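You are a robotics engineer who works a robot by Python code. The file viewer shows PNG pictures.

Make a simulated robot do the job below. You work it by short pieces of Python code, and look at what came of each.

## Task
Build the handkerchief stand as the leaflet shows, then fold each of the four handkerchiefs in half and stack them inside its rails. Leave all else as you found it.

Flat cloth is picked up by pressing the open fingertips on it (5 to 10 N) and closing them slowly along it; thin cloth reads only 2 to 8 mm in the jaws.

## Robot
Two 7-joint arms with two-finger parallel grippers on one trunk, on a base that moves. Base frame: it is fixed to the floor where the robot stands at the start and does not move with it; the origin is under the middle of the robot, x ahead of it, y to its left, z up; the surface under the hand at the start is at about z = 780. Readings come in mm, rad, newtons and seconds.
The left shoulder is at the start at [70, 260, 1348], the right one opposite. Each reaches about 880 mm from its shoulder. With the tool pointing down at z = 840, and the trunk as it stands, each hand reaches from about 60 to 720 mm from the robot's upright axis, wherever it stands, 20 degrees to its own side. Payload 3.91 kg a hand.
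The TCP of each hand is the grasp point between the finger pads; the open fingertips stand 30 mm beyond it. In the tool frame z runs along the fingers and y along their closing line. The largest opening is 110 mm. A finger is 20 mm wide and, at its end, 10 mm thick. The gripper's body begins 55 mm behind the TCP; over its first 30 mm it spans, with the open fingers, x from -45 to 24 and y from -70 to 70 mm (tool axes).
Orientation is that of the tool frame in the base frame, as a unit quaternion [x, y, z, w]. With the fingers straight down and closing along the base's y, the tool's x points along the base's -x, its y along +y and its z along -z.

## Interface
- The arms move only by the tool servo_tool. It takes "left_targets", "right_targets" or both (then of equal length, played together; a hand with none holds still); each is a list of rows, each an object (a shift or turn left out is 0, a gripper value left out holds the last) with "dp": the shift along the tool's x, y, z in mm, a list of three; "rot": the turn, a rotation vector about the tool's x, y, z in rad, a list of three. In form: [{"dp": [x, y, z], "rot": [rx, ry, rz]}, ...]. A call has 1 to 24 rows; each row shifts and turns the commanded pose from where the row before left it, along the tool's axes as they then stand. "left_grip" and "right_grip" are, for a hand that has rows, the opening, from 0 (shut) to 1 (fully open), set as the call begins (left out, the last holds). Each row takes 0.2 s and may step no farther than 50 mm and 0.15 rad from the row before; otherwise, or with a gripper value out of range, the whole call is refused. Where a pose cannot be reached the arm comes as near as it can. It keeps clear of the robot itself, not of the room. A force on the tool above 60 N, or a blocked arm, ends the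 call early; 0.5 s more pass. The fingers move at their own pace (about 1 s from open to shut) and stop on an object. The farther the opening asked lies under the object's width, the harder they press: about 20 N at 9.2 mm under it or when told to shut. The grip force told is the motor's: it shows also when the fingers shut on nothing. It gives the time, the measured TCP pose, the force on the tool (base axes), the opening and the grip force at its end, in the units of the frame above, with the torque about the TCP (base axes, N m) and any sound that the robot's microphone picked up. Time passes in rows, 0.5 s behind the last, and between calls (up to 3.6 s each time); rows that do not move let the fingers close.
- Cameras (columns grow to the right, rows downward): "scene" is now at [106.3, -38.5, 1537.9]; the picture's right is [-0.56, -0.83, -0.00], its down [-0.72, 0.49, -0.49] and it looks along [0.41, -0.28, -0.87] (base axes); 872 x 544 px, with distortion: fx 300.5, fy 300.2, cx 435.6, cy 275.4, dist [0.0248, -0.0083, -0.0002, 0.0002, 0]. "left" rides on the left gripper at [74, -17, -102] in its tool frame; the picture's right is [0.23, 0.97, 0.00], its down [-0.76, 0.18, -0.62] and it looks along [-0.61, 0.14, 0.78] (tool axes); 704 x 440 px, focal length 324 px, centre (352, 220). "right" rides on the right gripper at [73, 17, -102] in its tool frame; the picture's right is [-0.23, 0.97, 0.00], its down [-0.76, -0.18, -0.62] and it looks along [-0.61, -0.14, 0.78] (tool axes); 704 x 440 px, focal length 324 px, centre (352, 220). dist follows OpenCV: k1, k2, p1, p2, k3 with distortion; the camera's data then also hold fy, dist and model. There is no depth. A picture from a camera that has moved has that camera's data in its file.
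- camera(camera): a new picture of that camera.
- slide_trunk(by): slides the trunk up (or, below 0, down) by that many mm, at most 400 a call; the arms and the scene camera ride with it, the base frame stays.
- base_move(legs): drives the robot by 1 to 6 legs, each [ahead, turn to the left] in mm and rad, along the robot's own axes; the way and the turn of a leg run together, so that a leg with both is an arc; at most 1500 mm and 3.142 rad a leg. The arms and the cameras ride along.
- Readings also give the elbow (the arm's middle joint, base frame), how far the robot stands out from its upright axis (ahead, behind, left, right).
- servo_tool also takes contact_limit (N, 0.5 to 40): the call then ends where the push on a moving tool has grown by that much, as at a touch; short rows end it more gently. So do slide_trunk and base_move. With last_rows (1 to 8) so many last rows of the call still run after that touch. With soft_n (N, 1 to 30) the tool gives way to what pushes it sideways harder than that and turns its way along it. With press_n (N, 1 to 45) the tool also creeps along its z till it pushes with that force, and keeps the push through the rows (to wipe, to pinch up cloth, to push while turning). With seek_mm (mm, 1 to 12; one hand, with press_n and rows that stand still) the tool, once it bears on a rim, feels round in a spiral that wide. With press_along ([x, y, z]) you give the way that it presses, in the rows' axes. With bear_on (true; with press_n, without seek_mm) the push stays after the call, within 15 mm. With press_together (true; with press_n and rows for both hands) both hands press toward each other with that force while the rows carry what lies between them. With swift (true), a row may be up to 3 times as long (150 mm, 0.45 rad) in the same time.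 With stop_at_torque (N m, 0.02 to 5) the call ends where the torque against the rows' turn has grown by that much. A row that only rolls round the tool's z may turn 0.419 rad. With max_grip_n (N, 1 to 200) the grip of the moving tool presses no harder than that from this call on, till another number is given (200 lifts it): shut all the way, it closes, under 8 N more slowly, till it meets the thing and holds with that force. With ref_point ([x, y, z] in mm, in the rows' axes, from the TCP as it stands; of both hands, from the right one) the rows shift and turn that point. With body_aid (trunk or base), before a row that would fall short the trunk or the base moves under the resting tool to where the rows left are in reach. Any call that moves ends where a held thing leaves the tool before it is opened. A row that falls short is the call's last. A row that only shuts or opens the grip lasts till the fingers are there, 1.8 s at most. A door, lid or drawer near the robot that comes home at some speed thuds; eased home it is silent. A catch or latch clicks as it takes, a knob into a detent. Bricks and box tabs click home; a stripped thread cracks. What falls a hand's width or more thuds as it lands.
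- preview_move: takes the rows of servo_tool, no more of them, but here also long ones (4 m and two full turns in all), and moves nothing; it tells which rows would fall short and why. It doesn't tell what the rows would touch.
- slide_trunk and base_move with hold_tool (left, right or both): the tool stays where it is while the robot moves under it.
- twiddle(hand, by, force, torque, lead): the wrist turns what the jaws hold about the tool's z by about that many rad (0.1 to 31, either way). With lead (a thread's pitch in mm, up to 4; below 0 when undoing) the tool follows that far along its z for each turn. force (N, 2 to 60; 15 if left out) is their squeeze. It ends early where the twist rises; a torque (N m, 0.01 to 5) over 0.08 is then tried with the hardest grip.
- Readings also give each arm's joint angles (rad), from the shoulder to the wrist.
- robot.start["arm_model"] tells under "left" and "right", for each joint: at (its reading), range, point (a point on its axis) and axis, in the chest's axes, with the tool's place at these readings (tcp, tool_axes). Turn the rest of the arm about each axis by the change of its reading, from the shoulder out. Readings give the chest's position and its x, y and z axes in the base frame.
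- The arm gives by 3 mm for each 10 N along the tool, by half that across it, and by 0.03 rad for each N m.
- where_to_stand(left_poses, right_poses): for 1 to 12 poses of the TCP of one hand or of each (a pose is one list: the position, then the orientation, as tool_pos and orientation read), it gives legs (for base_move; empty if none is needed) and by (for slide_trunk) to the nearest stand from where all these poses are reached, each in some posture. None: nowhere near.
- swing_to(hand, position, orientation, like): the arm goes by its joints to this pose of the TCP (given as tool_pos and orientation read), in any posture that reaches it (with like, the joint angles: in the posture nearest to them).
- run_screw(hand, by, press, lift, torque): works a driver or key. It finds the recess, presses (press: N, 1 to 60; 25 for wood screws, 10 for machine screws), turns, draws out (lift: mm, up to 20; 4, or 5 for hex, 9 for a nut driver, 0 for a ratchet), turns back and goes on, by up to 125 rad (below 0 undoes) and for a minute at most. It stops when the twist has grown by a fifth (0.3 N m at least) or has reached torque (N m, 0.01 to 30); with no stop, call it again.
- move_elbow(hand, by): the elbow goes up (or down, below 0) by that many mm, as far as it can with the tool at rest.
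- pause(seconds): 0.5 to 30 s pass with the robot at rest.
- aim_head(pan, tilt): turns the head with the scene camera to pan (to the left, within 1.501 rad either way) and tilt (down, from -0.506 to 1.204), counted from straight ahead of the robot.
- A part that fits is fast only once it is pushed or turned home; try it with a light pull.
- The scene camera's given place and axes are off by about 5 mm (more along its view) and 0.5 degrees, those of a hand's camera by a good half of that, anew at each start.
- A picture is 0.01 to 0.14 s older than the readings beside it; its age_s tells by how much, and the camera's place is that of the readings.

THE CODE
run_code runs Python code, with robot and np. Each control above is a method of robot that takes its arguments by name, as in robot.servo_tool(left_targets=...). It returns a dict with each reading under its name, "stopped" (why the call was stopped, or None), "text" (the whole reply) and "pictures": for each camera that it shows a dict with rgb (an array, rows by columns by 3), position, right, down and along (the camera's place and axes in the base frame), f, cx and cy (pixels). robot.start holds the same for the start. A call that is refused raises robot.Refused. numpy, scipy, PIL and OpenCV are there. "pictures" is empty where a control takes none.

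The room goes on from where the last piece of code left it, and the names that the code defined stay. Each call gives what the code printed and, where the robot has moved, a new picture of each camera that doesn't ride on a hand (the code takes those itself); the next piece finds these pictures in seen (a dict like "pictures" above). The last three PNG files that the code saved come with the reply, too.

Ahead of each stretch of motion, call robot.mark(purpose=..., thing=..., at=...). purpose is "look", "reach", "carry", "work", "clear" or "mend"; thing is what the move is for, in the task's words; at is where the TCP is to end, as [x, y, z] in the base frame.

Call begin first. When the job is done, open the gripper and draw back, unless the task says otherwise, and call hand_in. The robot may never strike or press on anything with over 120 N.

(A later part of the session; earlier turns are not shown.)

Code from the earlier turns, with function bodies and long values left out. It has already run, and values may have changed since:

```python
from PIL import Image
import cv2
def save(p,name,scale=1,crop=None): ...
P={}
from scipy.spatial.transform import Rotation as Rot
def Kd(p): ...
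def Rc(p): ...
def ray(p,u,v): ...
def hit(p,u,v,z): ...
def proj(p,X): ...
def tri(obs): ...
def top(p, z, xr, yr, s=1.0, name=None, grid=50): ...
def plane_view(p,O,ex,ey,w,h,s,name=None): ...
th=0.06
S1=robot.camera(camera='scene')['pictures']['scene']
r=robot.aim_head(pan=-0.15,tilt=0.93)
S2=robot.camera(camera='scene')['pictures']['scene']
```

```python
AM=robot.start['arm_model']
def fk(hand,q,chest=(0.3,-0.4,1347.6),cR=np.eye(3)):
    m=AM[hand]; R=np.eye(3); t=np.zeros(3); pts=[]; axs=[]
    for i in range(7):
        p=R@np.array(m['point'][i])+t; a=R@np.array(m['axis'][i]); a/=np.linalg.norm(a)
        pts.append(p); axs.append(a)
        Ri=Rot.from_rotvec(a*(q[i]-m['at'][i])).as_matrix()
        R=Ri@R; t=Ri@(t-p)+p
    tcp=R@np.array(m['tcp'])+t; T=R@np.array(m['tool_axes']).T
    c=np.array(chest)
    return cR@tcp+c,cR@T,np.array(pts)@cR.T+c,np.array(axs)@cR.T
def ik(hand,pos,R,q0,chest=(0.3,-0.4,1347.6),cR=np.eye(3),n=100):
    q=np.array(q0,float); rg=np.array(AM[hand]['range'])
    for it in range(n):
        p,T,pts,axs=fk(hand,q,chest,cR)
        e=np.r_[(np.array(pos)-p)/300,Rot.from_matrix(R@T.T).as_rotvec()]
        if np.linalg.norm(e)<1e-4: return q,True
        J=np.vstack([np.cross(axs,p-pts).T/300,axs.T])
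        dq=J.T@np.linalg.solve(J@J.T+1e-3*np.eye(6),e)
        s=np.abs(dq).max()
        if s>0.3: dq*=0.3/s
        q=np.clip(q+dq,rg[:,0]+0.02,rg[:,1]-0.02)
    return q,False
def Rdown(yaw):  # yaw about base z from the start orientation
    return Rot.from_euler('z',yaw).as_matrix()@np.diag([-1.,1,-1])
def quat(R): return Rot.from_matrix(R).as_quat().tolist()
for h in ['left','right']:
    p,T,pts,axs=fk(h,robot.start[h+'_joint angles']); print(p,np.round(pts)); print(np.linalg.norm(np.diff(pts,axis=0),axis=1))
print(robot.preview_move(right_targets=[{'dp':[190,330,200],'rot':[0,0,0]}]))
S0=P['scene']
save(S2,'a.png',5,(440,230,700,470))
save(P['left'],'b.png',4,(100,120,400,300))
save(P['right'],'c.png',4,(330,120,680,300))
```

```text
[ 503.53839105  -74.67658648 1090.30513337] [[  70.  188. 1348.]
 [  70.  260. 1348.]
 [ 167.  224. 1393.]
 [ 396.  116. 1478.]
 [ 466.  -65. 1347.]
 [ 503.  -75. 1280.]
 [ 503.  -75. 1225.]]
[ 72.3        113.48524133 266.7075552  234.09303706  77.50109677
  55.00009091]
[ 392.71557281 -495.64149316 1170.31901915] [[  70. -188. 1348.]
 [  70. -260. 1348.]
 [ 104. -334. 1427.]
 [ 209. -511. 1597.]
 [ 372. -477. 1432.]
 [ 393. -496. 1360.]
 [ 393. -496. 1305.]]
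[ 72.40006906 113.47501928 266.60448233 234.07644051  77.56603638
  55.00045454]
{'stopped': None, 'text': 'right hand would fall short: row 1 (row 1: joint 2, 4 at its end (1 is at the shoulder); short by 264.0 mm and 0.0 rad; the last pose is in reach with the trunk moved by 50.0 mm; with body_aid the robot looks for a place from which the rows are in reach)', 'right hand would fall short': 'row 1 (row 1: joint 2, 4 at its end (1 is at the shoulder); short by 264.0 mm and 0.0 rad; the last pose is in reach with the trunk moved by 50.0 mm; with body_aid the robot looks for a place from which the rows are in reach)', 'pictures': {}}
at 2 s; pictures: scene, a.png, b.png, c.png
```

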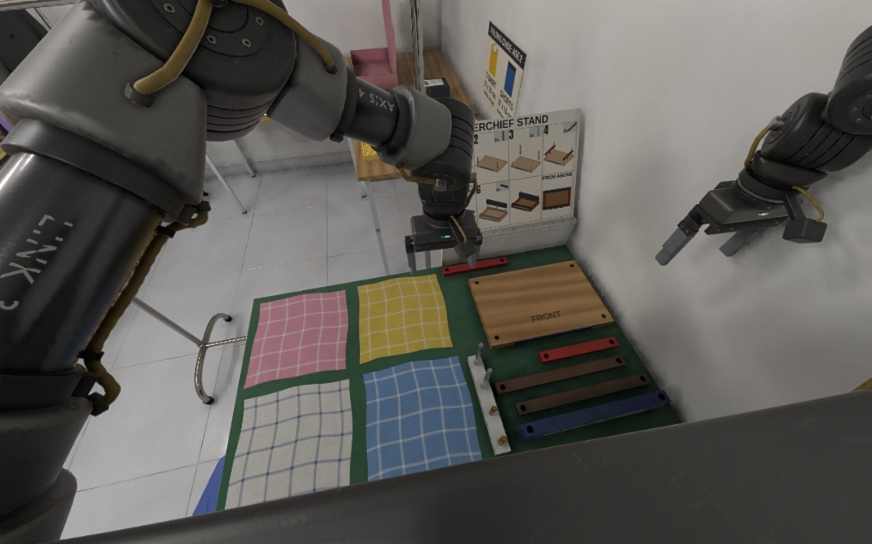

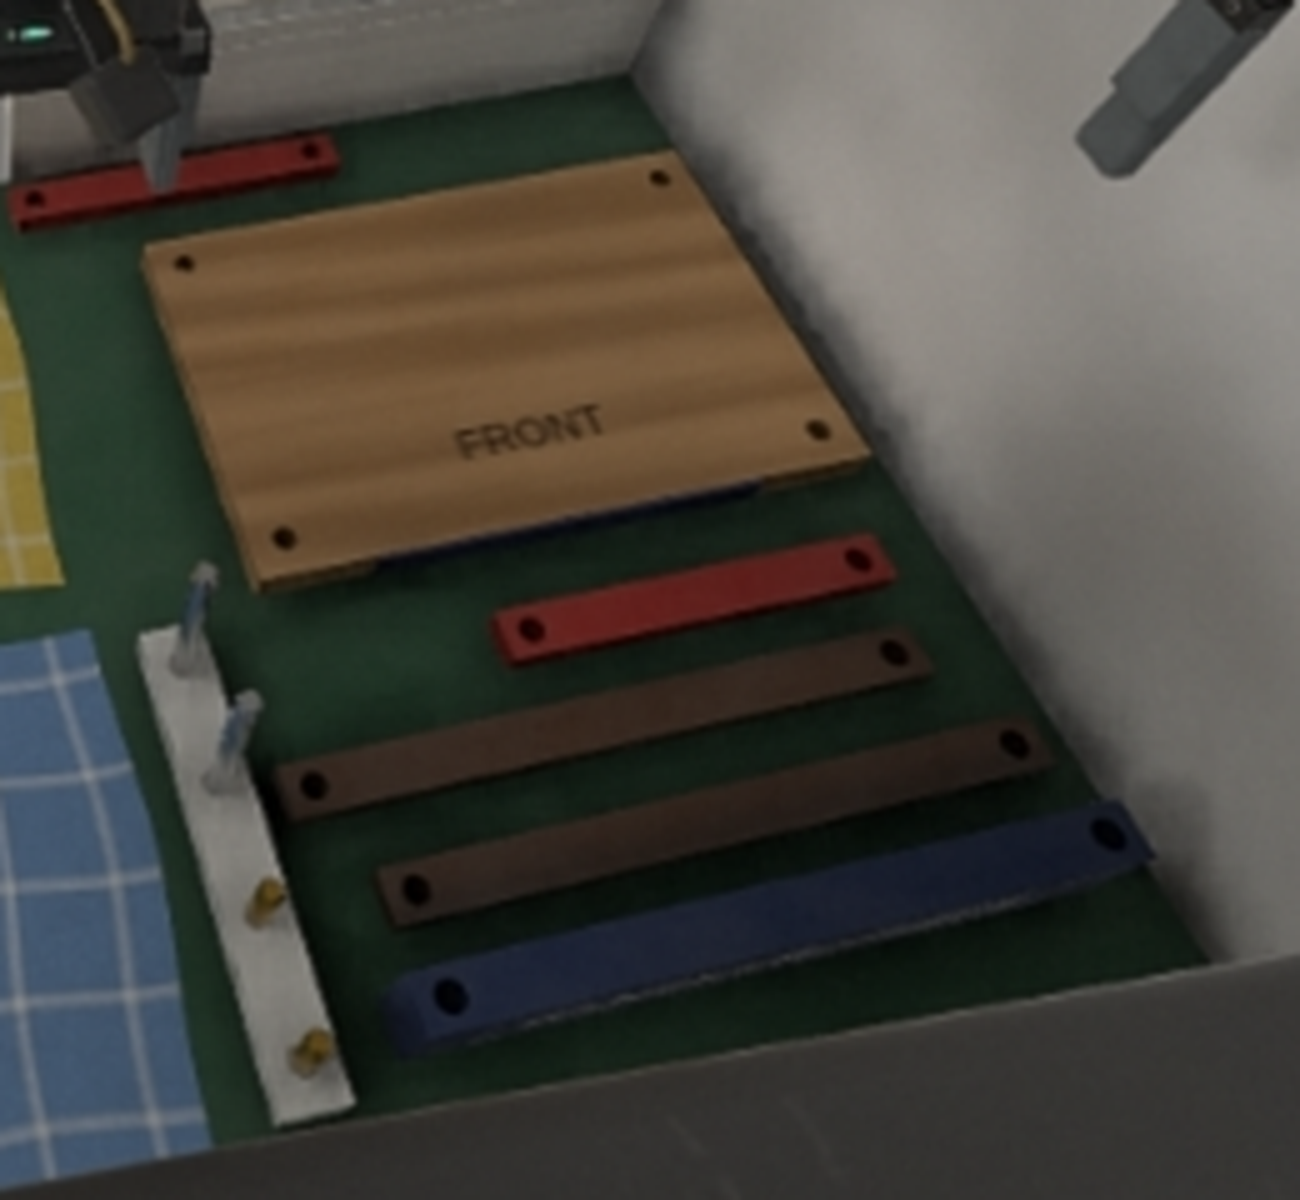

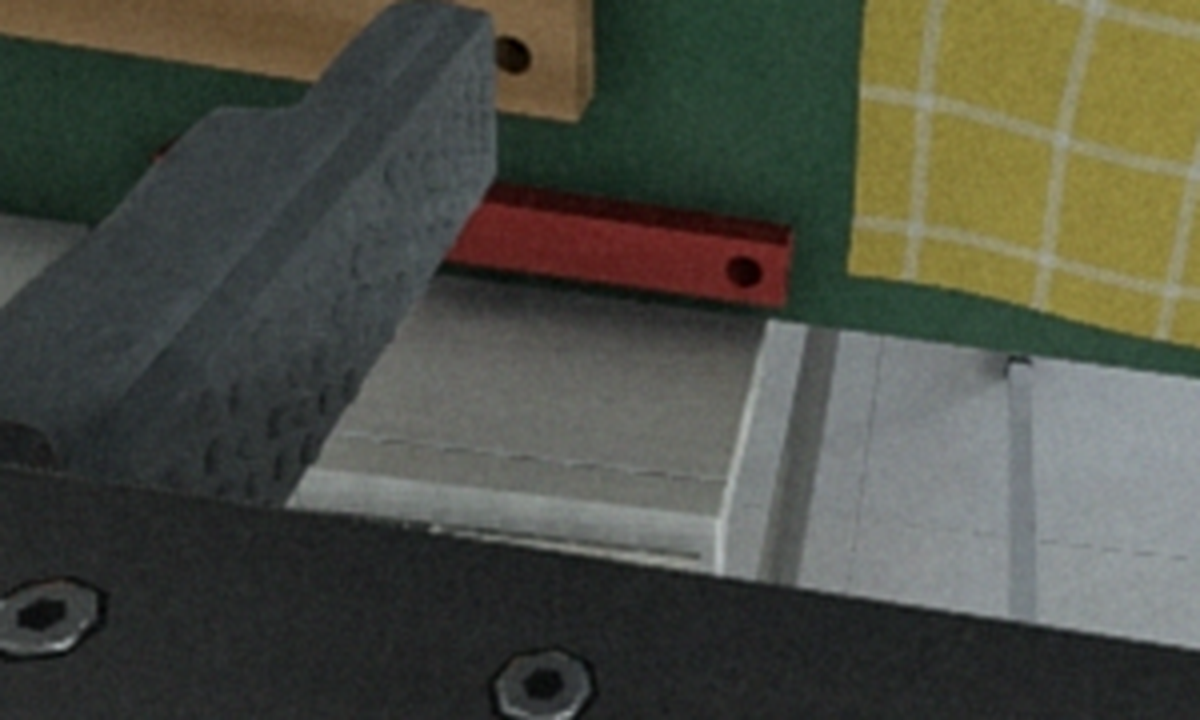

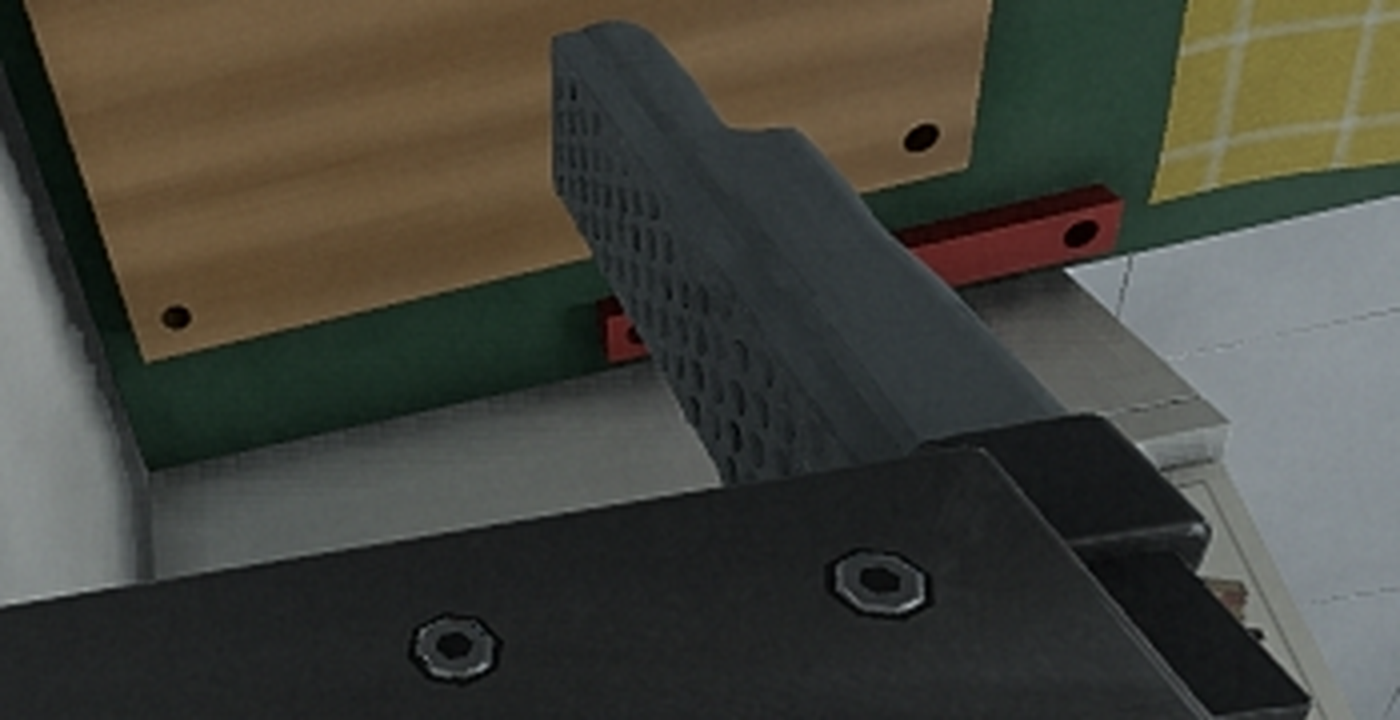

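```python
L0=P['left'];R0=P['right']
print('ledge corner',tri([(L0,280.5,249.25),(R0,637,226)]))
print('leaflet bottom corner',tri([(L0,279.5,260.5),(R0,635,235)]))
print('ledge at table',tri([(L0,292.2,200.2),(R0,596,187)]))
print('red hole',tri([(L0,286,187.75),(R0,600,178.5)]), tri([(L0,286,187.75),(R0,600,178.5),(S2,447,269.8)]))
print('board hole',tri([(L0,228,133.75),(R0,560,154.25)]),tri([(L0,228,133.75),(R0,560,154.25),(S2,476.8,282.6)]))
print('yellow corner',tri([(L0,312.5,188.2),(R0,618,170.7)]))
for nm,(u,v),z in [('FL',(284,538),798),('FR',(818,429),798),('BL',(184,263),798),('BR',(659,178),798),('red',(531,628),798),('red',(857,559),798),('br1',(313,785),798),('br1',(893,653),798),('br2',(415,889),798),('br2',(1014,744),798),('blue',(450,997),840),('blue',(1106,833),840),('brass1',(315,1048),830),('brass2',(268,893),830),('steel1',(247,702),880),('steel2',(204,573),880),('b1',(306,1062),795),('b2',(260,912),795),('s1',(222,780),795),('s2',(188,662),795)]:
    print(nm,hit(S2,440+u/5,230+v/5,z).round(1))
print('table corner BR',hit(S2,440+632/5,230+73/5,780),hit(R0,330+148/4,120+470/4,780))
print('ledge top right, S0', ray(S0,280+522/3,20+396/3))
```

```text
ledge corner (array([ 737.57848724, -117.68997742,  880.54493667]), [array([ 0.5, -1.9]), array([0.4, 1.6])])
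leaflet bottom corner (array([ 755.64830365, -116.834574  ,  882.9398237 ]), [array([ 0.5, -2.3]), array([0.5, 2. ])])
ledge at table (array([ 735.63786291, -118.26549984,  770.76197123]), [array([ 0.5, -1.7]), array([0.1, 1.5])])
red hole (array([ 702.83720769, -128.70617582,  788.77902217]), [array([ 0.4, -1.4]), array([0. , 1.3])]) (array([ 699.50101574, -131.28750714,  792.52098783]), [array([-1.5, -2.3]), array([0.2, 1.1]), array([-0.9, -0.2])])
board hole (array([ 631.75787234, -208.85909804,  797.85448427]), [array([ 0.4, -1.4]), array([-0. ,  1.2])]) (array([ 629.89630041, -210.78797649,  800.95379739]), [array([-1.9, -2.1]), array([-0.2,  1.3]), array([-1. ,  0.1])])
yellow corner (array([705.08303192, -90.49008917, 773.1758743 ]), [array([ 0.4, -1.4]), array([0. , 1.3])])
FL [ 446.8 -226.   798. ]
FR [ 467.7 -539.5  798. ]
BL [ 631.9 -214.6  798. ]
BR [ 652. -527.  798.]
red [ 379.6 -338.3  798. ]
red [ 391.3 -522.2  798. ]
br1 [ 319.2 -204.9  798. ]
br1 [ 340.7 -514.8  798. ]
br2 [ 266.7 -238.5  798. ]
br2 [ 289.4 -549.4  798. ]
blue [ 215.7 -226.5  840. ]
blue [ 237.9 -537.4  840. ]
brass1 [ 206.6 -167.   830. ]
brass2 [ 268.5 -163.6  830. ]
steel1 [ 337.2 -164.8  880. ]
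steel2 [ 399.8 -160.5  880. ]
b1 [ 205.9 -169.1  795. ]
b2 [ 268.  -165.1  795. ]
s1 [ 328.7 -162.4  795. ]
s2 [ 388.7 -159.8  795. ]
table corner BR [ 754.81320012 -559.3401275   780.        ] [ 750.41370748 -549.59951508  780.        ]
ledge top right, S0 [ 0.6164202  -0.48727268 -0.61853979]
at 2 s; pictures: none, as the robot has not moved
```

```python
rng=np.random.default_rng(0)
def sols(hand,pos,R,cz,n=60,chest=None,cR=np.eye(3)):
    rg=np.array(AM[hand]['range']); out=[]
    chest=(0,0,cz) if chest is None else chest
    for k in range(n):
        q,ok=ik(hand,pos,R,rng.uniform(rg[:,0],rg[:,1]),chest,cR,60)
        if ok:
            p,T,pts,_=fk(hand,q,chest,cR)
            out.append((q,pts[3],np.minimum(q-rg[:,0],rg[:,1]-q).min()))
    return out
TH=0.064
poses={'brass1':(206,-168,840),'steel2':(389,-160,885),'FL':(446,-222,850),'FR':(466,-532,850),'BR':(650,-521,900),'BRhi':(650,-521,940),'blue':(227,-382,850),'red':(385,-430,815),'redfar':(690,-222,815)}
import time
t0=time.time()
for cz in [1348,1230,1150]:
    print('cz',cz)
    for k,p in poses.items():
        s=sols('right',p,Rdown(-np.pi/2+TH),cz,25)
        nb=[x for x in s if x[0][1]<1.57]; fb=[x for x in s if x[0][1]>=1.57]
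        txt=''
        if nb:
            b=max(nb,key=lambda x:x[2]); c=max(nb,key=lambda x:x[1][1])
            txt=f'best {b[0].round(2)} el {b[1].round()} m{b[2]:.2f} | inner el {c[1].round()}'
        print(' ',k,len(nb),len(fb),txt)
print(time.time()-t0)
print(robot.where_to_stand(right_poses=[list(p)+quat(Rdown(-np.pi/2+TH)) for p in poses.values()]))
```

```text
cz 1348
  brass1 5 0 best [-0.5   0.02 -0.23  2.25 -0.44 -1.78  2.15] el [ -83. -262. 1001.] m0.23 | inner el [ 420. -258. 1202.]
  steel2 2 0 best [ 1.47  0.28 -2.27  1.95 -0.91 -0.34 -1.62] el [ 436. -342. 1293.] m0.30 | inner el [ 446. -305. 1328.]
  FL 6 0 best [ 1.44  0.41 -2.31  1.72 -0.8  -0.23 -1.93] el [ 420. -388. 1280.] m0.26 | inner el [ 143. -232.  977.]
  FR 12 0 best [ 1.3   0.13  2.07  1.24  1.05 -0.11 -1.47] el [ 424. -335. 1235.] m0.42 | inner el [ 404. -315. 1178.]
  BR 10 0 best [ 0.97  0.37  0.22  0.38 -0.13 -1.39  1.21] el [ 375. -404. 1175.] m0.35 | inner el [ 387. -389. 1184.]
  BRhi 3 0 best [ 0.94  0.4   0.26  0.55 -0.45 -1.54  1.48] el [ 367. -414. 1169.] m0.46 | inner el [ 373. -386. 1158.]
  blue 10 0 best [ 0.61  1.19 -1.5   2.21 -1.   -0.74 -2.43] el [ 168. -600. 1211.] m0.30 | inner el [ 380. -202. 1138.]
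  red 11 0 best [ 1.03  1.02 -1.81  1.68 -0.89 -0.34 -2.63] el [ 259. -566. 1227.] m0.37 | inner el [ 423. -238. 1212.]
  redfar 0 0 
cz 1230
  brass1 0 0 
  steel2 5 0 best [ 1.95  0.11 -2.55  2.21 -0.6  -0.15 -1.38] el [ 430. -284. 1346.] m0.02 | inner el [ 430. -284. 1346.]
  FL 9 0 best [ 1.62  0.51 -2.12  1.98 -1.07 -0.16 -1.79] el [ 413. -422. 1232.] m0.40 | inner el [ 428. -363. 1303.]
  FR 6 0 best [ 1.72  0.18  2.27  1.58  0.85  0.14 -1.82] el [ 437. -349. 1264.] m0.30 | inner el [ 438. -303. 1150.]
  BR 8 0 best [ 1.08  0.32  0.03  0.56  0.94 -1.72  0.28] el [ 401. -379. 1089.] m0.29 | inner el [ 401. -379. 1089.]
  BRhi 4 0 best [ 1.18  0.33 -0.08  0.47  1.14 -1.79  0.1 ] el [ 413. -380. 1123.] m0.22 | inner el [ 413. -380. 1123.]
  blue 0 0 
  red 6 0 best [ 1.63  1.07 -2.29  1.99 -0.93 -0.23 -2.37] el [ 273. -580. 1222.] m0.27 | inner el [ 427. -203. 1116.]
  redfar 13 0 best [ 1.05  0.05 -0.1   0.43 -0.88 -1.42  2.39] el [ 413. -276. 1070.] m0.39 | inner el [ 408. -202. 1069.]
cz 1150
  brass1 0 0 
  steel2 2 0 best [ 2.01  0.3  -2.2   2.3  -0.94  0.01 -1.34] el [ 411. -348. 1290.] m0.21 | inner el [ 411. -348. 1290.]
  FL 5 0 best [ 1.69  0.58 -1.88  2.09 -1.31 -0.04 -1.72] el [ 401. -443. 1179.] m0.16 | inner el [ 401. -443. 1179.]
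  FR 5 0 best [ 1.59  1.18 -1.73  1.6  -1.43  0.   -2.78] el [ 243. -597. 1149.] m0.03 | inner el [ 387. -398. 1305.]
  BR 1 0 best [ 1.22  0.37 -0.25  0.5   1.19 -1.96  0.08] el [ 413. -390. 1056.] m0.04 | inner el [ 413. -390. 1056.]
  BRhi 1 0 best [ 1.36  0.36 -0.33  0.33  1.31 -1.99 -0.06] el [ 425. -383. 1103.] m0.02 | inner el [ 425. -383. 1103.]
  blue 0 0 
  red 4 2 best [ 1.86 -0.05  2.27  2.14  0.84 -0.08 -2.01] el [ 439. -265. 1239.] m0.29 | inner el [ 444. -207. 1115.]
  redfar 15 0 best [ 1.09 -0.12 -0.25  0.56  1.17 -1.76  0.57] el [ 416. -209. 1004.] m0.25 | inner el [ 416. -209. 1004.]
35.166017293930054
{'stopped': None, 'text': 'legs: [[150.0, 0.0], [0.0, 0.262]]\nby: 0.0', 'legs': [[150.0, 0.0], [0.0, 0.262]], 'by': 0.0, 'pictures': {}}
at 2 s; pictures: scene
```

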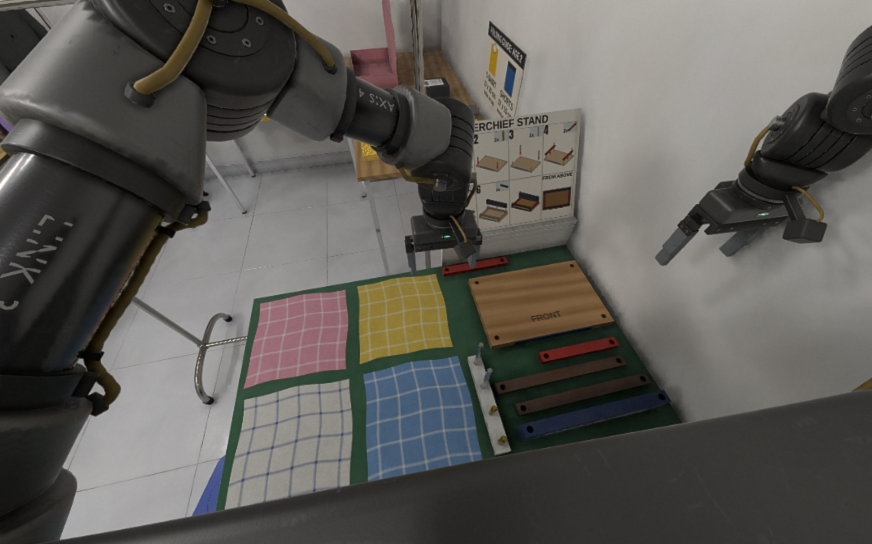

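```python
def rodb(a,th):
    K=np.array([[0,-a[2],a[1]],[a[2],0,-a[0]],[-a[1],a[0],0]])
    return np.eye(3)+np.sin(th)[:,None,None]*K+(1-np.cos(th))[:,None,None]*(K@K)
def fkb(hand,Q):
    m=AM[hand]; n=len(Q); R=np.tile(np.eye(3),(n,1,1)); t=np.zeros((n,3)); pts=np.zeros((n,7,3)); axs=np.zeros((n,7,3))
    for i in range(7):
        p0=np.array(m['point'][i]); a0=np.array(m['axis'][i]); a0=a0/np.linalg.norm(a0)
        pts[:,i]=R@p0+t; axs[:,i]=R@a0
        Ri=rodb(a0,Q[:,i]-m['at'][i])
        t=t+np.einsum('nij,nj->ni',R,p0-Ri@p0); R=R@Ri
    return R@np.array(m['tcp'])+t,R@np.array(m['tool_axes']).T,pts,axs
def Rz(a): return Rot.from_euler('z',a).as_matrix()
def ikb(hand,pos,R,Q0,base=(0,0,0),cz=1347.6,n=40):
    cR=Rz(base[2]); c=np.array([base[0],base[1],cz])
    pos=cR.T@(np.array(pos)-c); R=cR.T@R
    Q=np.array(Q0,float); rg=np.array(AM[hand]['range'])
    for it in range(n):
        p,T,pts,axs=fkb(hand,Q)
        e=np.c_[(pos-p)/300,Rot.from_matrix(R@T.transpose(0,2,1)).as_rotvec()]
        J=np.concatenate([np.cross(axs,p[:,None]-pts)/300,axs],2).transpose(0,2,1)
        dq=np.einsum('nji,nj->ni',J,np.linalg.solve(J@J.transpose(0,2,1)+1e-3*np.eye(6),e[...,None])[...,0])
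        s=np.abs(dq).max(1,keepdims=True); dq*=np.minimum(1,0.5/np.maximum(s,1e-9))
        Q=Q+dq; Q[:,6]=(Q[:,6]+np.pi)%(2*np.pi)-np.pi
        Q[:,:6]=np.clip(Q[:,:6],rg[:6,0]+0.02,rg[:6,1]-0.02)
    ok=(np.linalg.norm(e,axis=1)<1e-3)&(np.abs(Q[:,6])<2.98)
    return Q[ok],(pts@cR.T+c)[ok]
def manifold(hand,pos,R,base=(0,0,0),cz=1347.6,N=400,show=True,step=0.5):
    rg=np.array(AM[hand]['range'])
    Q,pts=ikb(hand,pos,R,rng.uniform(rg[:,0],rg[:,1],(N,7)),base,cz)
    if show:
        key=np.round(Q[:,2]/step)+100*(Q[:,1]>1.57)
        for k in np.unique(key):
            i=np.where(key==k)[0]; m=np.minimum(Q[i]-rg[:,0],rg[:,1]-Q[i]).min(1); j=i[m.argmax()]
            print('    ',Q[j].round(2),'el',pts[j,3].round(),'m %.2f'%m.max())
    return Q,pts
np.set_printoptions(suppress=True,linewidth=160)
t0=time.time()
for k,p in poses.items():
    print(k); manifold('right',p,Rdown(-np.pi/2+TH),cz=1320)
print(time.time()-t0)
```

```text
brass1
     [ 1.19  0.13 -2.34  2.34 -1.22 -0.83 -0.99] el [ 413. -286. 1159.] m 0.18
     [ 0.51  0.55 -1.97  2.34  1.29 -1.86  2.15] el [ 224. -433. 1020.] m 0.15
     [ 0.36  0.59 -1.74  2.34  1.1  -1.86  2.14] el [ 180. -444. 1007.] m 0.15
     [-0.09  0.52 -1.09  2.33  0.55 -1.87  2.12] el [  55. -425.  979.] m 0.14
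     [-0.49  0.02 -0.26  2.33 -0.35 -1.87  2.09] el [ -82. -261.  972.] m 0.14
     [-0.52 -0.25  0.03  2.34 -0.74 -1.87  2.07] el [ -86. -167.  987.] m 0.14
steel2
     [ 1.54  0.29 -2.26  2.02 -0.94 -0.31 -1.56] el [ 438. -344. 1289.] m 0.31
     [ 1.49  0.32 -2.17  2.02 -1.02 -0.33 -1.58] el [ 434. -356. 1273.] m 0.40
     [ 1.22  0.43 -1.74  1.99 -1.41 -0.42 -1.65] el [ 403. -389. 1193.] m 0.06
FL
     [ 1.48  0.44 -2.25  1.79 -0.87 -0.23 -1.91] el [ 419. -399. 1268.] m 0.31
     [ 1.39  0.5  -2.08  1.78 -1.01 -0.28 -1.96] el [ 407. -416. 1242.] m 0.46
     [ 1.18  0.56 -1.72  1.74 -1.27 -0.38 -2.06] el [ 380. -435. 1188.] m 0.20
     [ 0.16  0.1  -0.29  1.83  0.35 -1.98  1.46] el [ 158. -287.  952.] m 0.03
     [ 0.13 -0.03 -0.08  1.83 -0.04 -1.97  1.63] el [ 149. -247.  949.] m 0.04
FR
     [ 1.48  0.98 -2.29  1.39 -0.78  0.08 -2.74] el [ 298. -560. 1280.] m 0.26
     [ 1.45  0.99 -2.23  1.39 -0.81  0.06 -2.76] el [ 294. -562. 1275.] m 0.24
     [ 1.19  1.05 -1.74  1.33 -1.05 -0.07 -2.92] el [ 269. -572. 1236.] m 0.08
     [ 0.33  0.33  0.24  1.39  0.79 -1.89  0.39] el [ 213. -391.  994.] m 0.12
     [ 0.34  0.21  0.59  1.46 -0.08 -1.85  0.95] el [ 216. -356.  983.] m 0.15
     [ 0.41  0.17  0.8   1.42 -0.63 -1.88  1.31] el [ 236. -347.  990.] m 0.13
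     [ 1.19  0.06  1.73  1.25  1.32 -0.31 -1.36] el [ 418. -312. 1177.] m 0.14
     [ 1.38  0.12  2.08  1.33  1.05 -0.08 -1.55] el [ 432. -332. 1234.] m 0.41
     [ 1.47  0.18  2.26  1.37  0.89  0.02 -1.66] el [ 434. -350. 1262.] m 0.31
BR
     [ 0.96  0.31  0.24  0.52  0.37 -1.51  0.75] el [ 381. -382. 1140.] m 0.48
     [ 0.93  0.38  0.25  0.53 -0.32 -1.52  1.38] el [ 367. -409. 1137.] m 0.49
BRhi
     [ 1.04  0.29  0.18  0.49  0.76 -1.55  0.4 ] el [ 397. -374. 1165.] m 0.45
     [ 1.    0.44  0.26  0.5  -0.75 -1.56  1.75] el [ 372. -428. 1164.] m 0.45
blue
     [ 1.23  1.15 -2.26  2.3  -0.79 -0.72 -2.31] el [ 231. -595. 1243.] m 0.22
     [ 0.91  1.21 -1.81  2.3  -0.99 -0.72 -2.31] el [ 193. -603. 1215.] m 0.22
     [ 0.5   1.21 -1.28  2.3  -1.2  -0.72 -2.31] el [ 156. -603. 1182.] m 0.22
     [ 0.42  1.19 -1.16  2.3  -1.25 -0.72 -2.31] el [ 148. -601. 1174.] m 0.22
     [-0.41  0.54 -0.27  2.3   1.2  -1.96  0.83] el [ -35. -448. 1008.] m 0.05
     [-0.42  0.11  0.23  2.3   0.54 -1.95  0.84] el [ -57. -308.  966.] m 0.06
     [-0.28 -0.22  0.64  2.3  -0.01 -1.95  0.85] el [  -8. -197.  954.] m 0.06
     [-0.21 -0.29  0.77  2.3  -0.16 -1.95  0.85] el [  15. -171.  955.] m 0.06
     [ 1.22 -0.09  2.24  2.3   1.27 -0.72 -2.28] el [ 419. -249. 1171.] m 0.20
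     [ 1.25 -0.07  2.29  2.3   1.21 -0.72 -2.28] el [ 423. -257. 1181.] m 0.22
red
     [ 1.4   0.96 -2.32  1.78 -0.7  -0.26 -2.47] el [ 298. -557. 1259.] m 0.25
     [ 1.26  1.02 -2.09  1.77 -0.83 -0.3  -2.53] el [ 277. -567. 1239.] m 0.48
     [ 1.05  1.06 -1.75  1.75 -0.98 -0.35 -2.6 ] el [ 251. -574. 1210.] m 0.41
     [ 0.73  1.05 -1.25  1.72 -1.18 -0.44 -2.69] el [ 220. -573. 1168.] m 0.28
     [ 0.44  0.95 -0.74  1.69 -1.42 -0.57 -2.78] el [ 190. -556. 1116.] m 0.04
     [ 0.02  0.24  0.1   1.77  0.79 -1.91  0.63] el [ 106. -354.  954.] m 0.10
     [ 0.05  0.02  0.51  1.81 -0.02 -1.87  1.02] el [ 117. -283.  944.] m 0.14
     [ 0.14 -0.08  0.75  1.79 -0.52 -1.88  1.26] el [ 146. -252.  948.] m 0.12
     [ 1.06 -0.24  1.74  1.7   1.34 -0.53 -1.51] el [ 394. -201. 1133.] m 0.12
     [ 1.35 -0.1   2.22  1.76  0.94 -0.33 -1.68] el [ 435. -245. 1218.] m 0.30
     [ 1.42 -0.04  2.36  1.77  0.81 -0.29 -1.74] el [ 441. -267. 1242.] m 0.21
redfar
3.3565821647644043
at 2 s; pictures: none, as the robot has not moved
```

```python
for yaw in [np.pi/2,-np.pi/2]:
  for k,p in {'park':(280,380,1080),'white':(267,398,810),'blue':(285,115,810),'yellow':(563,133,810),'pink':(543,416,810)}.items():
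    print(round(yaw,2),k); manifold('left',p,Rdown(yaw+0.04),cz=1347.6)
```

```text
1.57 park
1.57 white
     [ 1.14  1.05 -2.27  2.01 -0.59 -0.59 -2.37] el [ 253.  576. 1242.] m 0.29
     [ 0.82  1.13 -1.79  2.   -0.8  -0.62 -2.45] el [ 204.  589. 1213.] m 0.51
     [ 0.66  1.14 -1.56  1.99 -0.88 -0.64 -2.48] el [ 185.  591. 1199.] m 0.52
     [ 0.44  1.12 -1.25  1.99 -0.99 -0.66 -2.53] el [ 159.  589. 1180.] m 0.47
     [ 0.11  1.03 -0.74  1.97 -1.22 -0.73 -2.6 ] el [ 116.  574. 1139.] m 0.25
     [-0.29  0.06  0.24  2.    0.67 -1.77  0.74] el [-11. 291. 978.] m 0.23
     [-0.24 -0.11  0.52  2.02  0.14 -1.75  0.95] el [  5. 233. 974.] m 0.25
     [-0.14 -0.24  0.79  2.02 -0.36 -1.76  1.14] el [ 40. 193. 975.] m 0.16
     [ 0.27 -0.35  1.5   1.95 -1.42 -1.87  1.52] el [171. 159. 996.] m 0.05
     [ 1.14 -0.16  2.24  1.98  1.03 -0.67 -1.74] el [ 405.  223. 1172.] m 0.24
     [ 1.22 -0.08  2.38  1.99  0.9  -0.64 -1.79] el [ 418.  250. 1196.] m 0.18
1.57 blue
     [ 1.19  0.12 -2.28  1.94 -0.96 -0.61 -1.34] el [ 414.  284. 1190.] m 0.28
     [ 1.1   0.2  -2.13  1.93 -1.11 -0.65 -1.39] el [ 398.  309. 1163.] m 0.36
     [ 0.16  0.31 -1.26  1.92  1.17 -1.84  1.73] el [140. 347. 985.] m 0.16
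     [-0.1   0.2  -0.78  1.97  0.36 -1.77  2.05] el [ 53. 315. 972.] m 0.24
     [-0.18  0.12 -0.58  1.98  0.   -1.76  2.21] el [ 29. 289. 971.] m 0.24
     [-0.24 -0.08 -0.24  1.96 -0.69 -1.79  2.5 ] el [  8. 221. 975.] m 0.22
1.57 yellow
     [ 1.31  0.05 -2.29  1.   -0.81  0.14 -2.  ] el [ 431.  255. 1231.] m 0.27
     [ 1.24  0.09 -2.05  0.94 -0.97  0.01 -2.16] el [ 423.  267. 1209.] m 0.49
     [ 1.13  0.12 -1.75  0.87 -1.12 -0.18 -2.36] el [ 411.  276. 1182.] m 0.35
     [ 0.97  0.12 -1.23  0.77 -1.26 -0.58 -2.65] el [ 388.  279. 1141.] m 0.20
     [ 0.46 -0.13 -0.26  1.11  0.25 -1.59  1.65] el [ 263.  203. 1026.] m 0.27
     [ 0.56 -0.05 -0.16  0.98 -0.87 -1.52  2.65] el [ 296.  236. 1043.] m 0.35
1.57 pink
     [ 1.33  0.59 -2.32  1.1  -0.68  0.17 -2.42] el [ 383.  451. 1249.] m 0.24
     [ 1.25  0.63 -2.1   1.06 -0.82  0.09 -2.56] el [ 371.  460. 1232.] m 0.45
     [ 1.12  0.66 -1.74  1.   -1.   -0.07 -2.75] el [ 354.  468. 1204.] m 0.26
     [ 0.67  0.5  -0.35  0.82 -1.34 -0.95  2.88] el [ 301.  434. 1102.] m 0.12
     [ 0.52  0.09  0.19  1.04  0.91 -1.55  0.5 ] el [ 282.  300. 1035.] m 0.46
     [ 0.49  0.24  0.36  1.01 -0.98 -1.53  2.17] el [ 267.  361. 1039.] m 0.48
     [ 0.93 -0.1   1.21  0.85  1.3  -0.64 -0.5 ] el [ 382.  251. 1131.] m 0.17
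     [ 1.12 -0.1   1.73  0.94  1.14 -0.25 -0.78] el [ 409.  253. 1177.] m 0.30
     [ 1.27 -0.05  2.14  1.03  0.92  0.01 -1.04] el [ 427.  269. 1218.] m 0.36
     [ 1.32 -0.01  2.3   1.07  0.81  0.09 -1.15] el [ 431.  280. 1234.] m 0.26
-1.57 park
-1.57 white
     [ 1.13  1.05 -2.25  2.01 -0.6  -0.59  0.76] el [ 250.  577. 1241.] m 0.31
     [ 0.89  1.12 -1.88  2.   -0.76 -0.61  0.7 ] el [ 213.  588. 1219.] m 0.51
     [ 0.54  1.13 -1.4   1.99 -0.94 -0.65  0.64] el [ 171.  590. 1190.] m 0.52
     [ 0.43  1.12 -1.23  1.99 -1.   -0.67  0.61] el [ 158.  589. 1179.] m 0.47
     [ 0.09  1.02 -0.72  1.97 -1.23 -0.73  0.54] el [ 113.  573. 1136.] m 0.24
     [-0.3   0.08  0.21  2.    0.73 -1.78 -2.43] el [-11. 298. 978.] m 0.23
     [-0.25 -0.09  0.49  2.02  0.2  -1.75 -2.22] el [  2. 239. 975.] m 0.25
     [-0.14 -0.24  0.79  2.02 -0.36 -1.76 -2.  ] el [ 40. 192. 975.] m 0.16
     [ 0.14 -0.35  1.29  1.98 -1.15 -1.82 -1.7 ] el [130. 160. 987.] m 0.05
     [ 1.14 -0.16  2.24  1.98  1.03 -0.67  1.4 ] el [ 405.  223. 1173.] m 0.24
     [ 1.2  -0.11  2.34  1.99  0.94 -0.65  1.37] el [ 414.  242. 1189.] m 0.23
-1.57 blue
     [ 1.19  0.13 -2.28  1.94 -0.97 -0.61  1.8 ] el [ 414.  285. 1189.] m 0.28
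     [ 1.12  0.18 -2.16  1.93 -1.08 -0.64  1.76] el [ 402.  304. 1169.] m 0.39
     [ 0.2   0.31 -1.32  1.92  1.25 -1.86 -1.44] el [151. 348. 987.] m 0.15
     [-0.11  0.2  -0.76  1.97  0.33 -1.77 -1.08] el [ 51. 313. 972.] m 0.24
     [-0.18  0.12 -0.59  1.98  0.01 -1.76 -0.94] el [ 29. 289. 971.] m 0.24
     [-0.25 -0.11 -0.19  1.95 -0.77 -1.79 -0.61] el [  8. 212. 976.] m 0.21
-1.57 yellow
     [ 1.31  0.05 -2.28  1.   -0.82  0.13  1.14] el [ 431.  255. 1230.] m 0.28
     [ 1.21  0.1  -1.99  0.92 -1.   -0.03  0.93] el [ 421.  270. 1203.] m 0.46
     [ 1.13  0.12 -1.73  0.86 -1.12 -0.2   0.77] el [ 410.  276. 1180.] m 0.34
     [ 0.97  0.12 -1.22  0.77 -1.26 -0.58  0.49] el [ 388.  278. 1141.] m 0.20
     [ 0.66  0.01 -0.31  0.85 -1.15 -1.36 -0.15] el [ 325.  253. 1067.] m 0.32
     [ 0.62 -0.02 -0.24  0.89 -1.07 -1.43 -0.26] el [ 315.  247. 1058.] m 0.39
-1.57 pink
     [ 1.32  0.6  -2.27  1.1  -0.71  0.15  0.69] el [ 381.  453. 1246.] m 0.29
     [ 1.22  0.64 -2.01  1.05 -0.87  0.05  0.53] el [ 367.  463. 1225.] m 0.56
     [ 1.09  0.66 -1.67  0.99 -1.03 -0.1   0.36] el [ 350.  468. 1198.] m 0.43
     [ 0.9   0.64 -1.16  0.9  -1.21 -0.38  0.12] el [ 329.  464. 1160.] m 0.26
     [ 0.77  0.59 -0.74  0.85 -1.3  -0.66 -0.07] el [ 314.  452. 1129.] m 0.16
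     [ 0.5   0.1   0.18  1.06  0.83 -1.57 -2.57] el [ 276.  302. 1032.] m 0.44
     [ 0.49  0.24  0.35  1.01 -0.99 -1.53 -0.96] el [ 268.  362. 1040.] m 0.47
     [ 0.93 -0.1   1.19  0.85  1.3  -0.65  2.65] el [ 380.  251. 1129.] m 0.16
     [ 1.08 -0.11  1.61  0.92  1.18 -0.33  2.42] el [ 403.  251. 1166.] m 0.28
     [ 1.28 -0.04  2.18  1.04  0.89  0.03  2.07] el [ 428.  271. 1222.] m 0.36
     [ 1.31 -0.02  2.28  1.06  0.83  0.08  2.01] el [ 431.  278. 1231.] m 0.29
at 2 s; pictures: none, as the robot has not moved
```

```python
for p in [(250,430,950),(220,470,950),(270,410,930)]:
    print(p); Q,pts=manifold('left',p,Rdown(-np.pi/2+0.04),cz=1347.6)
q0=np.array(robot.start['left_joint angles'])
Q,pts=manifold('left',(250,430,950),Rdown(-np.pi/2+0.04),show=False)
q1=Q[np.argmin(np.abs(Q[:,2]+2.1)+10*(Q[:,1]>1.57))]
for s in np.linspace(0,1,9):
    p,T,pts,_=fk('left',q0+(q1-q0)*s); print(p.round(),T[:,2].round(2),pts[3].round())
print(q1)
```

```text
(250, 430, 950)
     [ 1.68  1.33 -2.43  2.38 -0.98 -0.49  0.92] el [ 181.  623. 1337.] m 0.14
     [ 1.54  1.36 -2.24  2.38 -1.05 -0.49  0.92] el [ 171.  626. 1325.] m 0.14
     [ 1.09  1.4  -1.7   2.38 -1.19 -0.48  0.93] el [ 153.  628. 1300.] m 0.13
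     [ 0.71  1.39 -1.25  2.38 -1.29 -0.48  0.94] el [ 140.  627. 1281.] m 0.13
     [ 0.29  1.33 -0.72  2.39 -1.45 -0.47  0.94] el [ 123.  623. 1249.] m 0.02
     [ 1.53  0.12  2.22  2.38  1.12 -0.48  0.78] el [ 441.  330. 1312.] m 0.13
     [ 1.68  0.26  2.43  2.37  0.8  -0.5   0.8 ] el [ 430.  378. 1365.] m 0.14
     [-1.13  2.16  0.    2.37 -0.42 -0.51  0.89] el [ 272.  576. 1408.] m 0.02
(220, 470, 950)
     [ 1.65  1.56 -2.33  2.35 -1.04 -0.46  0.7 ] el [  97.  639. 1328.] m 0.17
     [ 1.52  1.56 -2.21  2.35 -1.04 -0.46  0.7 ] el [  97.  639. 1328.] m 0.17
     [ 1.05  1.56 -1.73  2.35 -1.05 -0.46  0.7 ] el [  96.  639. 1327.] m 0.17
     [ 0.57  1.56 -1.25  2.35 -1.05 -0.46  0.7 ] el [  95.  639. 1326.] m 0.17
     [ 0.    1.56 -0.67  2.35 -1.06 -0.46  0.7 ] el [  94.  639. 1325.] m 0.17
     [-0.43  1.55 -0.22  2.35 -1.09 -0.46  0.7 ] el [  91.  639. 1320.] m 0.17
     [ 1.47  0.26  2.15  2.35  1.22 -0.45  0.62] el [ 425.  384. 1294.] m 0.17
     [ 1.7   0.44  2.38  2.34  0.8  -0.46  0.63] el [ 402.  442. 1368.] m 0.17
     [-0.98  2.09 -0.28  2.34 -0.27 -0.47  0.67] el [ 235.  594. 1423.] m 0.17
     [-0.95  2.03 -0.25  2.34 -0.35 -0.47  0.68] el [ 218.  603. 1417.] m 0.17
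     [-0.98  1.59  0.28  2.35 -1.02 -0.46  0.7 ] el [ 100.  639. 1332.] m 0.17
(270, 410, 930)
     [ 1.56  1.21 -2.36  2.32 -0.93 -0.51  0.98] el [ 224.  607. 1324.] m 0.19
     [ 1.46  1.24 -2.22  2.32 -1.   -0.51  0.98] el [ 214.  610. 1313.] m 0.19
     [ 1.06  1.29 -1.69  2.32 -1.19 -0.51  0.98] el [ 186.  615. 1278.] m 0.19
     [ 0.68  1.27 -1.2   2.32 -1.35 -0.51  0.98] el [ 165.  614. 1247.] m 0.11
     [ 1.47 -0.01  2.24  2.32  1.11 -0.51  0.96] el [ 445.  282. 1292.] m 0.19
     [ 1.57  0.07  2.37  2.32  0.93 -0.51  0.96] el [ 445.  310. 1324.] m 0.19
[ 504.  -75. 1090.] [ 0.  0. -1.] [ 396.  116. 1478.]
[ 520.   -1. 1070.] [-0.02 -0.04 -1.  ] [ 425.  193. 1463.]
[ 521.   75. 1044.] [-0.03 -0.07 -1.  ] [ 438.  273. 1440.]
[ 505.  149. 1016.] [-0.04 -0.09 -1.  ] [ 433.  352. 1412.]
[474. 220. 990.] [-0.04 -0.09 -0.99] [ 409.  428. 1382.]
[430. 284. 968.] [-0.03 -0.09 -1.  ] [ 368.  495. 1355.]
[377. 341. 953.] [-0.02 -0.08 -1.  ] [ 312.  553. 1334.]
[316. 390. 947.] [-0.01 -0.05 -1.  ] [ 243.  597. 1321.]
[250. 430. 950.] [-0.  0. -1.] [ 167.  626. 1319.]
[ 1.44463107  1.37528163 -2.12078105  2.37779499 -1.08399268 -0.48630327  0.92664955]
at 2 s; pictures: none, as the robot has not moved
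```

```python
def brief(r,hands=('left','right')):
    s=f"t={r['time_s']} stop={r['stopped']} base={r['robot x, y, heading']} cz={r['chest position'][2]}"
    for h in hands:
        s+=f"\n {h}: p={r[h+'_tool_pos']} o={r[h+'_orientation']} F={r[h+'_ft_force']} T={r[h+'_wrist_torque']} w={r[h+'_width']} g={r[h+'_grip_force']}\n     q={r[h+'_joint angles']} el={r[h+'_elbow']}"
    known=set(robot.start.keys())
    for k in r:
        if k not in known: s+=f"\n {k}: {r[k]}"
    print(s)
def cam(c): return robot.camera(camera=c)['pictures'][c]
robot.mark(purpose="look",thing="leaflet and the room between table and base",at=[250,430,950])
ST=robot.swing_to(hand='left',position=[250,430,950],orientation=quat(Rdown(-np.pi/2+0.04)),like=q1.tolist())
brief(ST)
L1=cam('left'); S3=cam('scene')
save(L1,'l.png',2)
ex=np.array([np.sin(TH),-np.cos(TH),0]); ey=np.array([-np.sin(0.26),0,-np.cos(0.26)])
O=np.array([753,-117,885])-ey*320-ex*10
plane_view(S3,O,ex,ey,460,340,3,'lf.png');
```

```text
t=7.1 stop=None base=[-1.8, -1.5, 0.001] cz=1348.7
 left: p=[250.2, 430.3, 949.6] o=[0.693, 0.721, -0.002, 0.002] F=[0.1, -0.3, 0.1] T=[0.03, 0.02, 0.0] w=110.0 g=0.0
     q=[1.381, 1.388, -2.049, 2.372, -1.091, -0.483, 0.909] el=[162.0, 627.0, 1317.0]
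 right: p=[393.4, -495.9, 1169.9] o=[0.0, 1.0, 0.0, -0.002] F=[0.2, 0.4, 0.2] T=[-0.06, 0.02, 0.0] w=110.0 g=0.0
     q=[-0.405, 2.429, -0.145, 2.091, -0.62, 0.377, 2.41] el=[210.0, -511.0, 1597.0]
at 7 s; pictures: scene, l.png, lf.png
```

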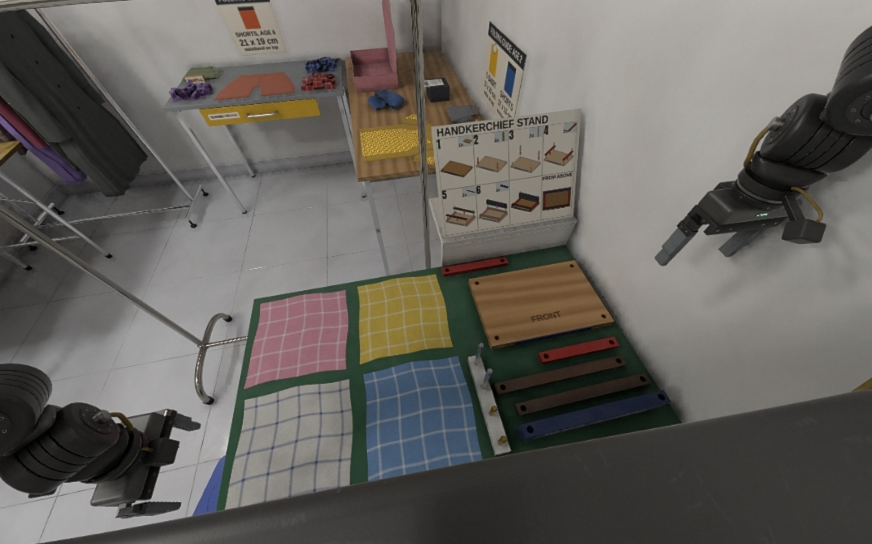

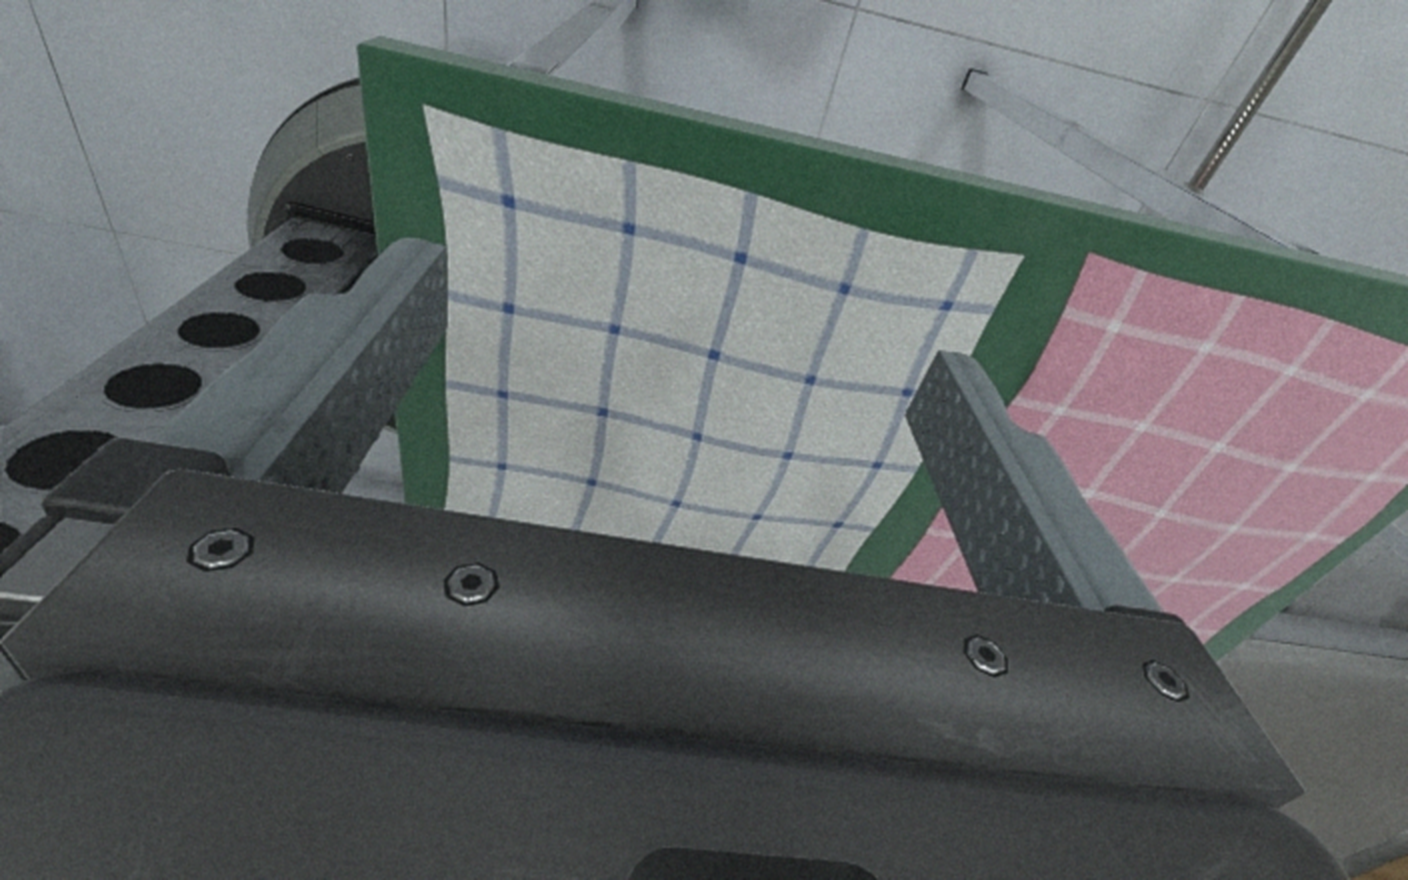

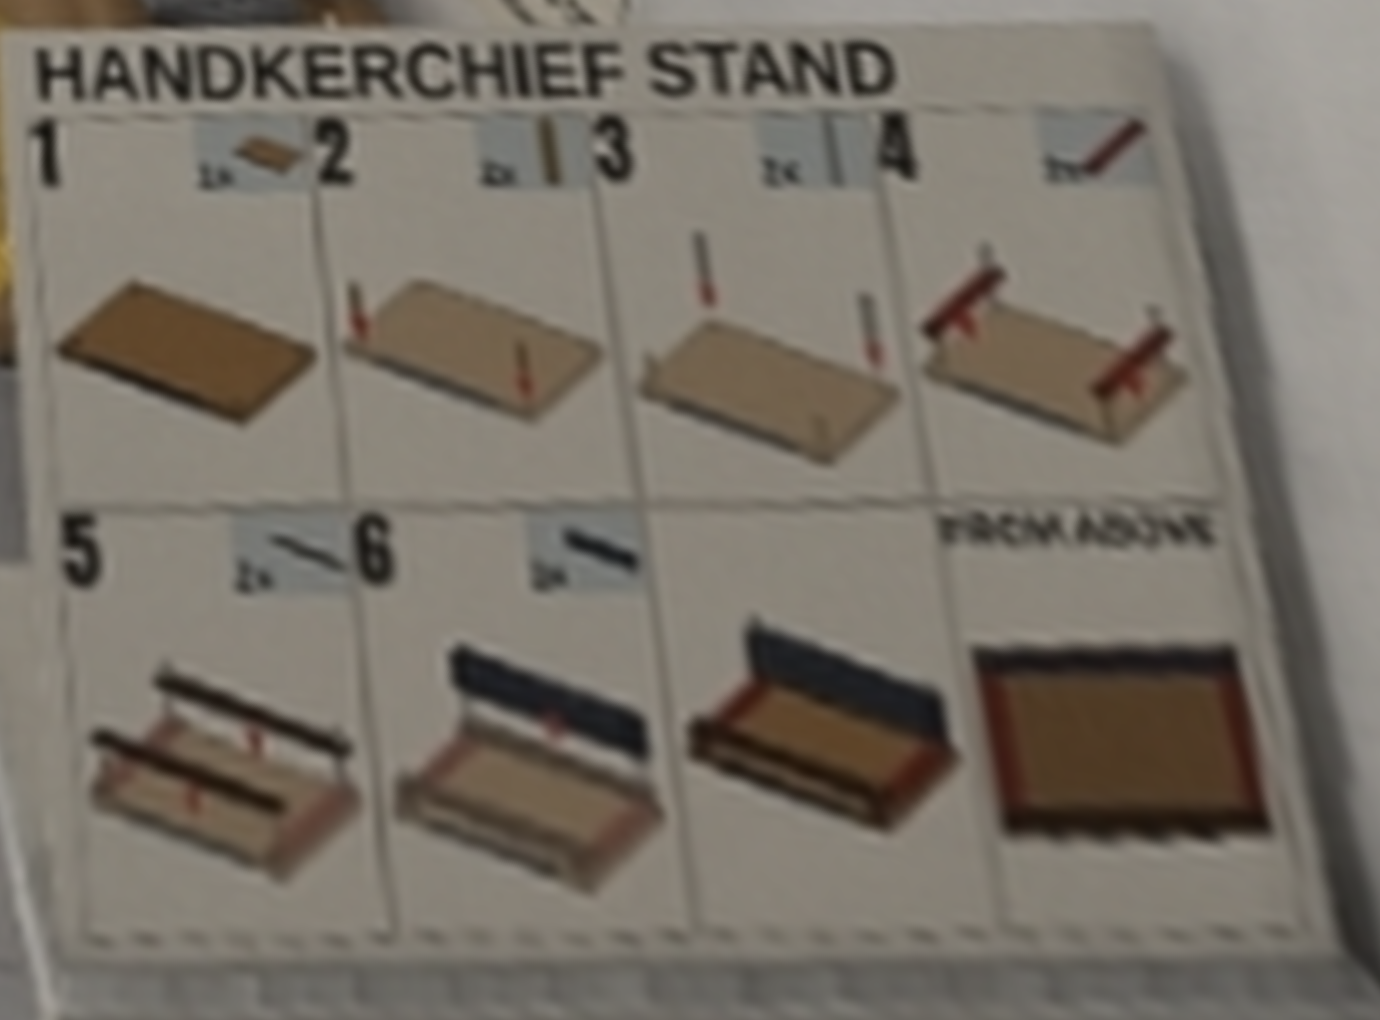

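```python
print(L1['position'])
top(L1,780,(0,750),(-100,520),1.5,'t.png')
top(L1,0,(-900,1400),(-1200,700),0.5,'t2.png',grid=200)
im=Image.fromarray(np.clip(L1['rgb'].astype(float)*1.5,0,255).astype(np.uint8)).crop((0,0,260,330)).resize((1040,1320),Image.LANCZOS); im.save('a.png')
print('table corner',hit(L1,358/2,44/2,780),hit(L1,405/2,500/2,780))
for z in [150,200,250,300]:
    print(z,[np.hypot(*hit(L1,u/2,v/2,z)[:2]).round() for u,v in [(358,80),(290,115),(255,170),(250,230)]])
```

```text
[ 229.6  502.6 1051.3]
table corner [118.47370218 435.35172325 780.        ] [131.27849468 201.86069783 780.        ]
150 [np.float64(278.0), np.float64(287.0), np.float64(295.0), np.float64(301.0)]
200 [np.float64(281.0), np.float64(279.0), np.float64(277.0), np.float64(273.0)]
250 [np.float64(286.0), np.float64(275.0), np.float64(262.0), np.float64(248.0)]
300 [np.float64(294.0), np.float64(275.0), np.float64(252.0), np.float64(228.0)]
at 7 s; pictures: t.png, t2.png, a.png
```

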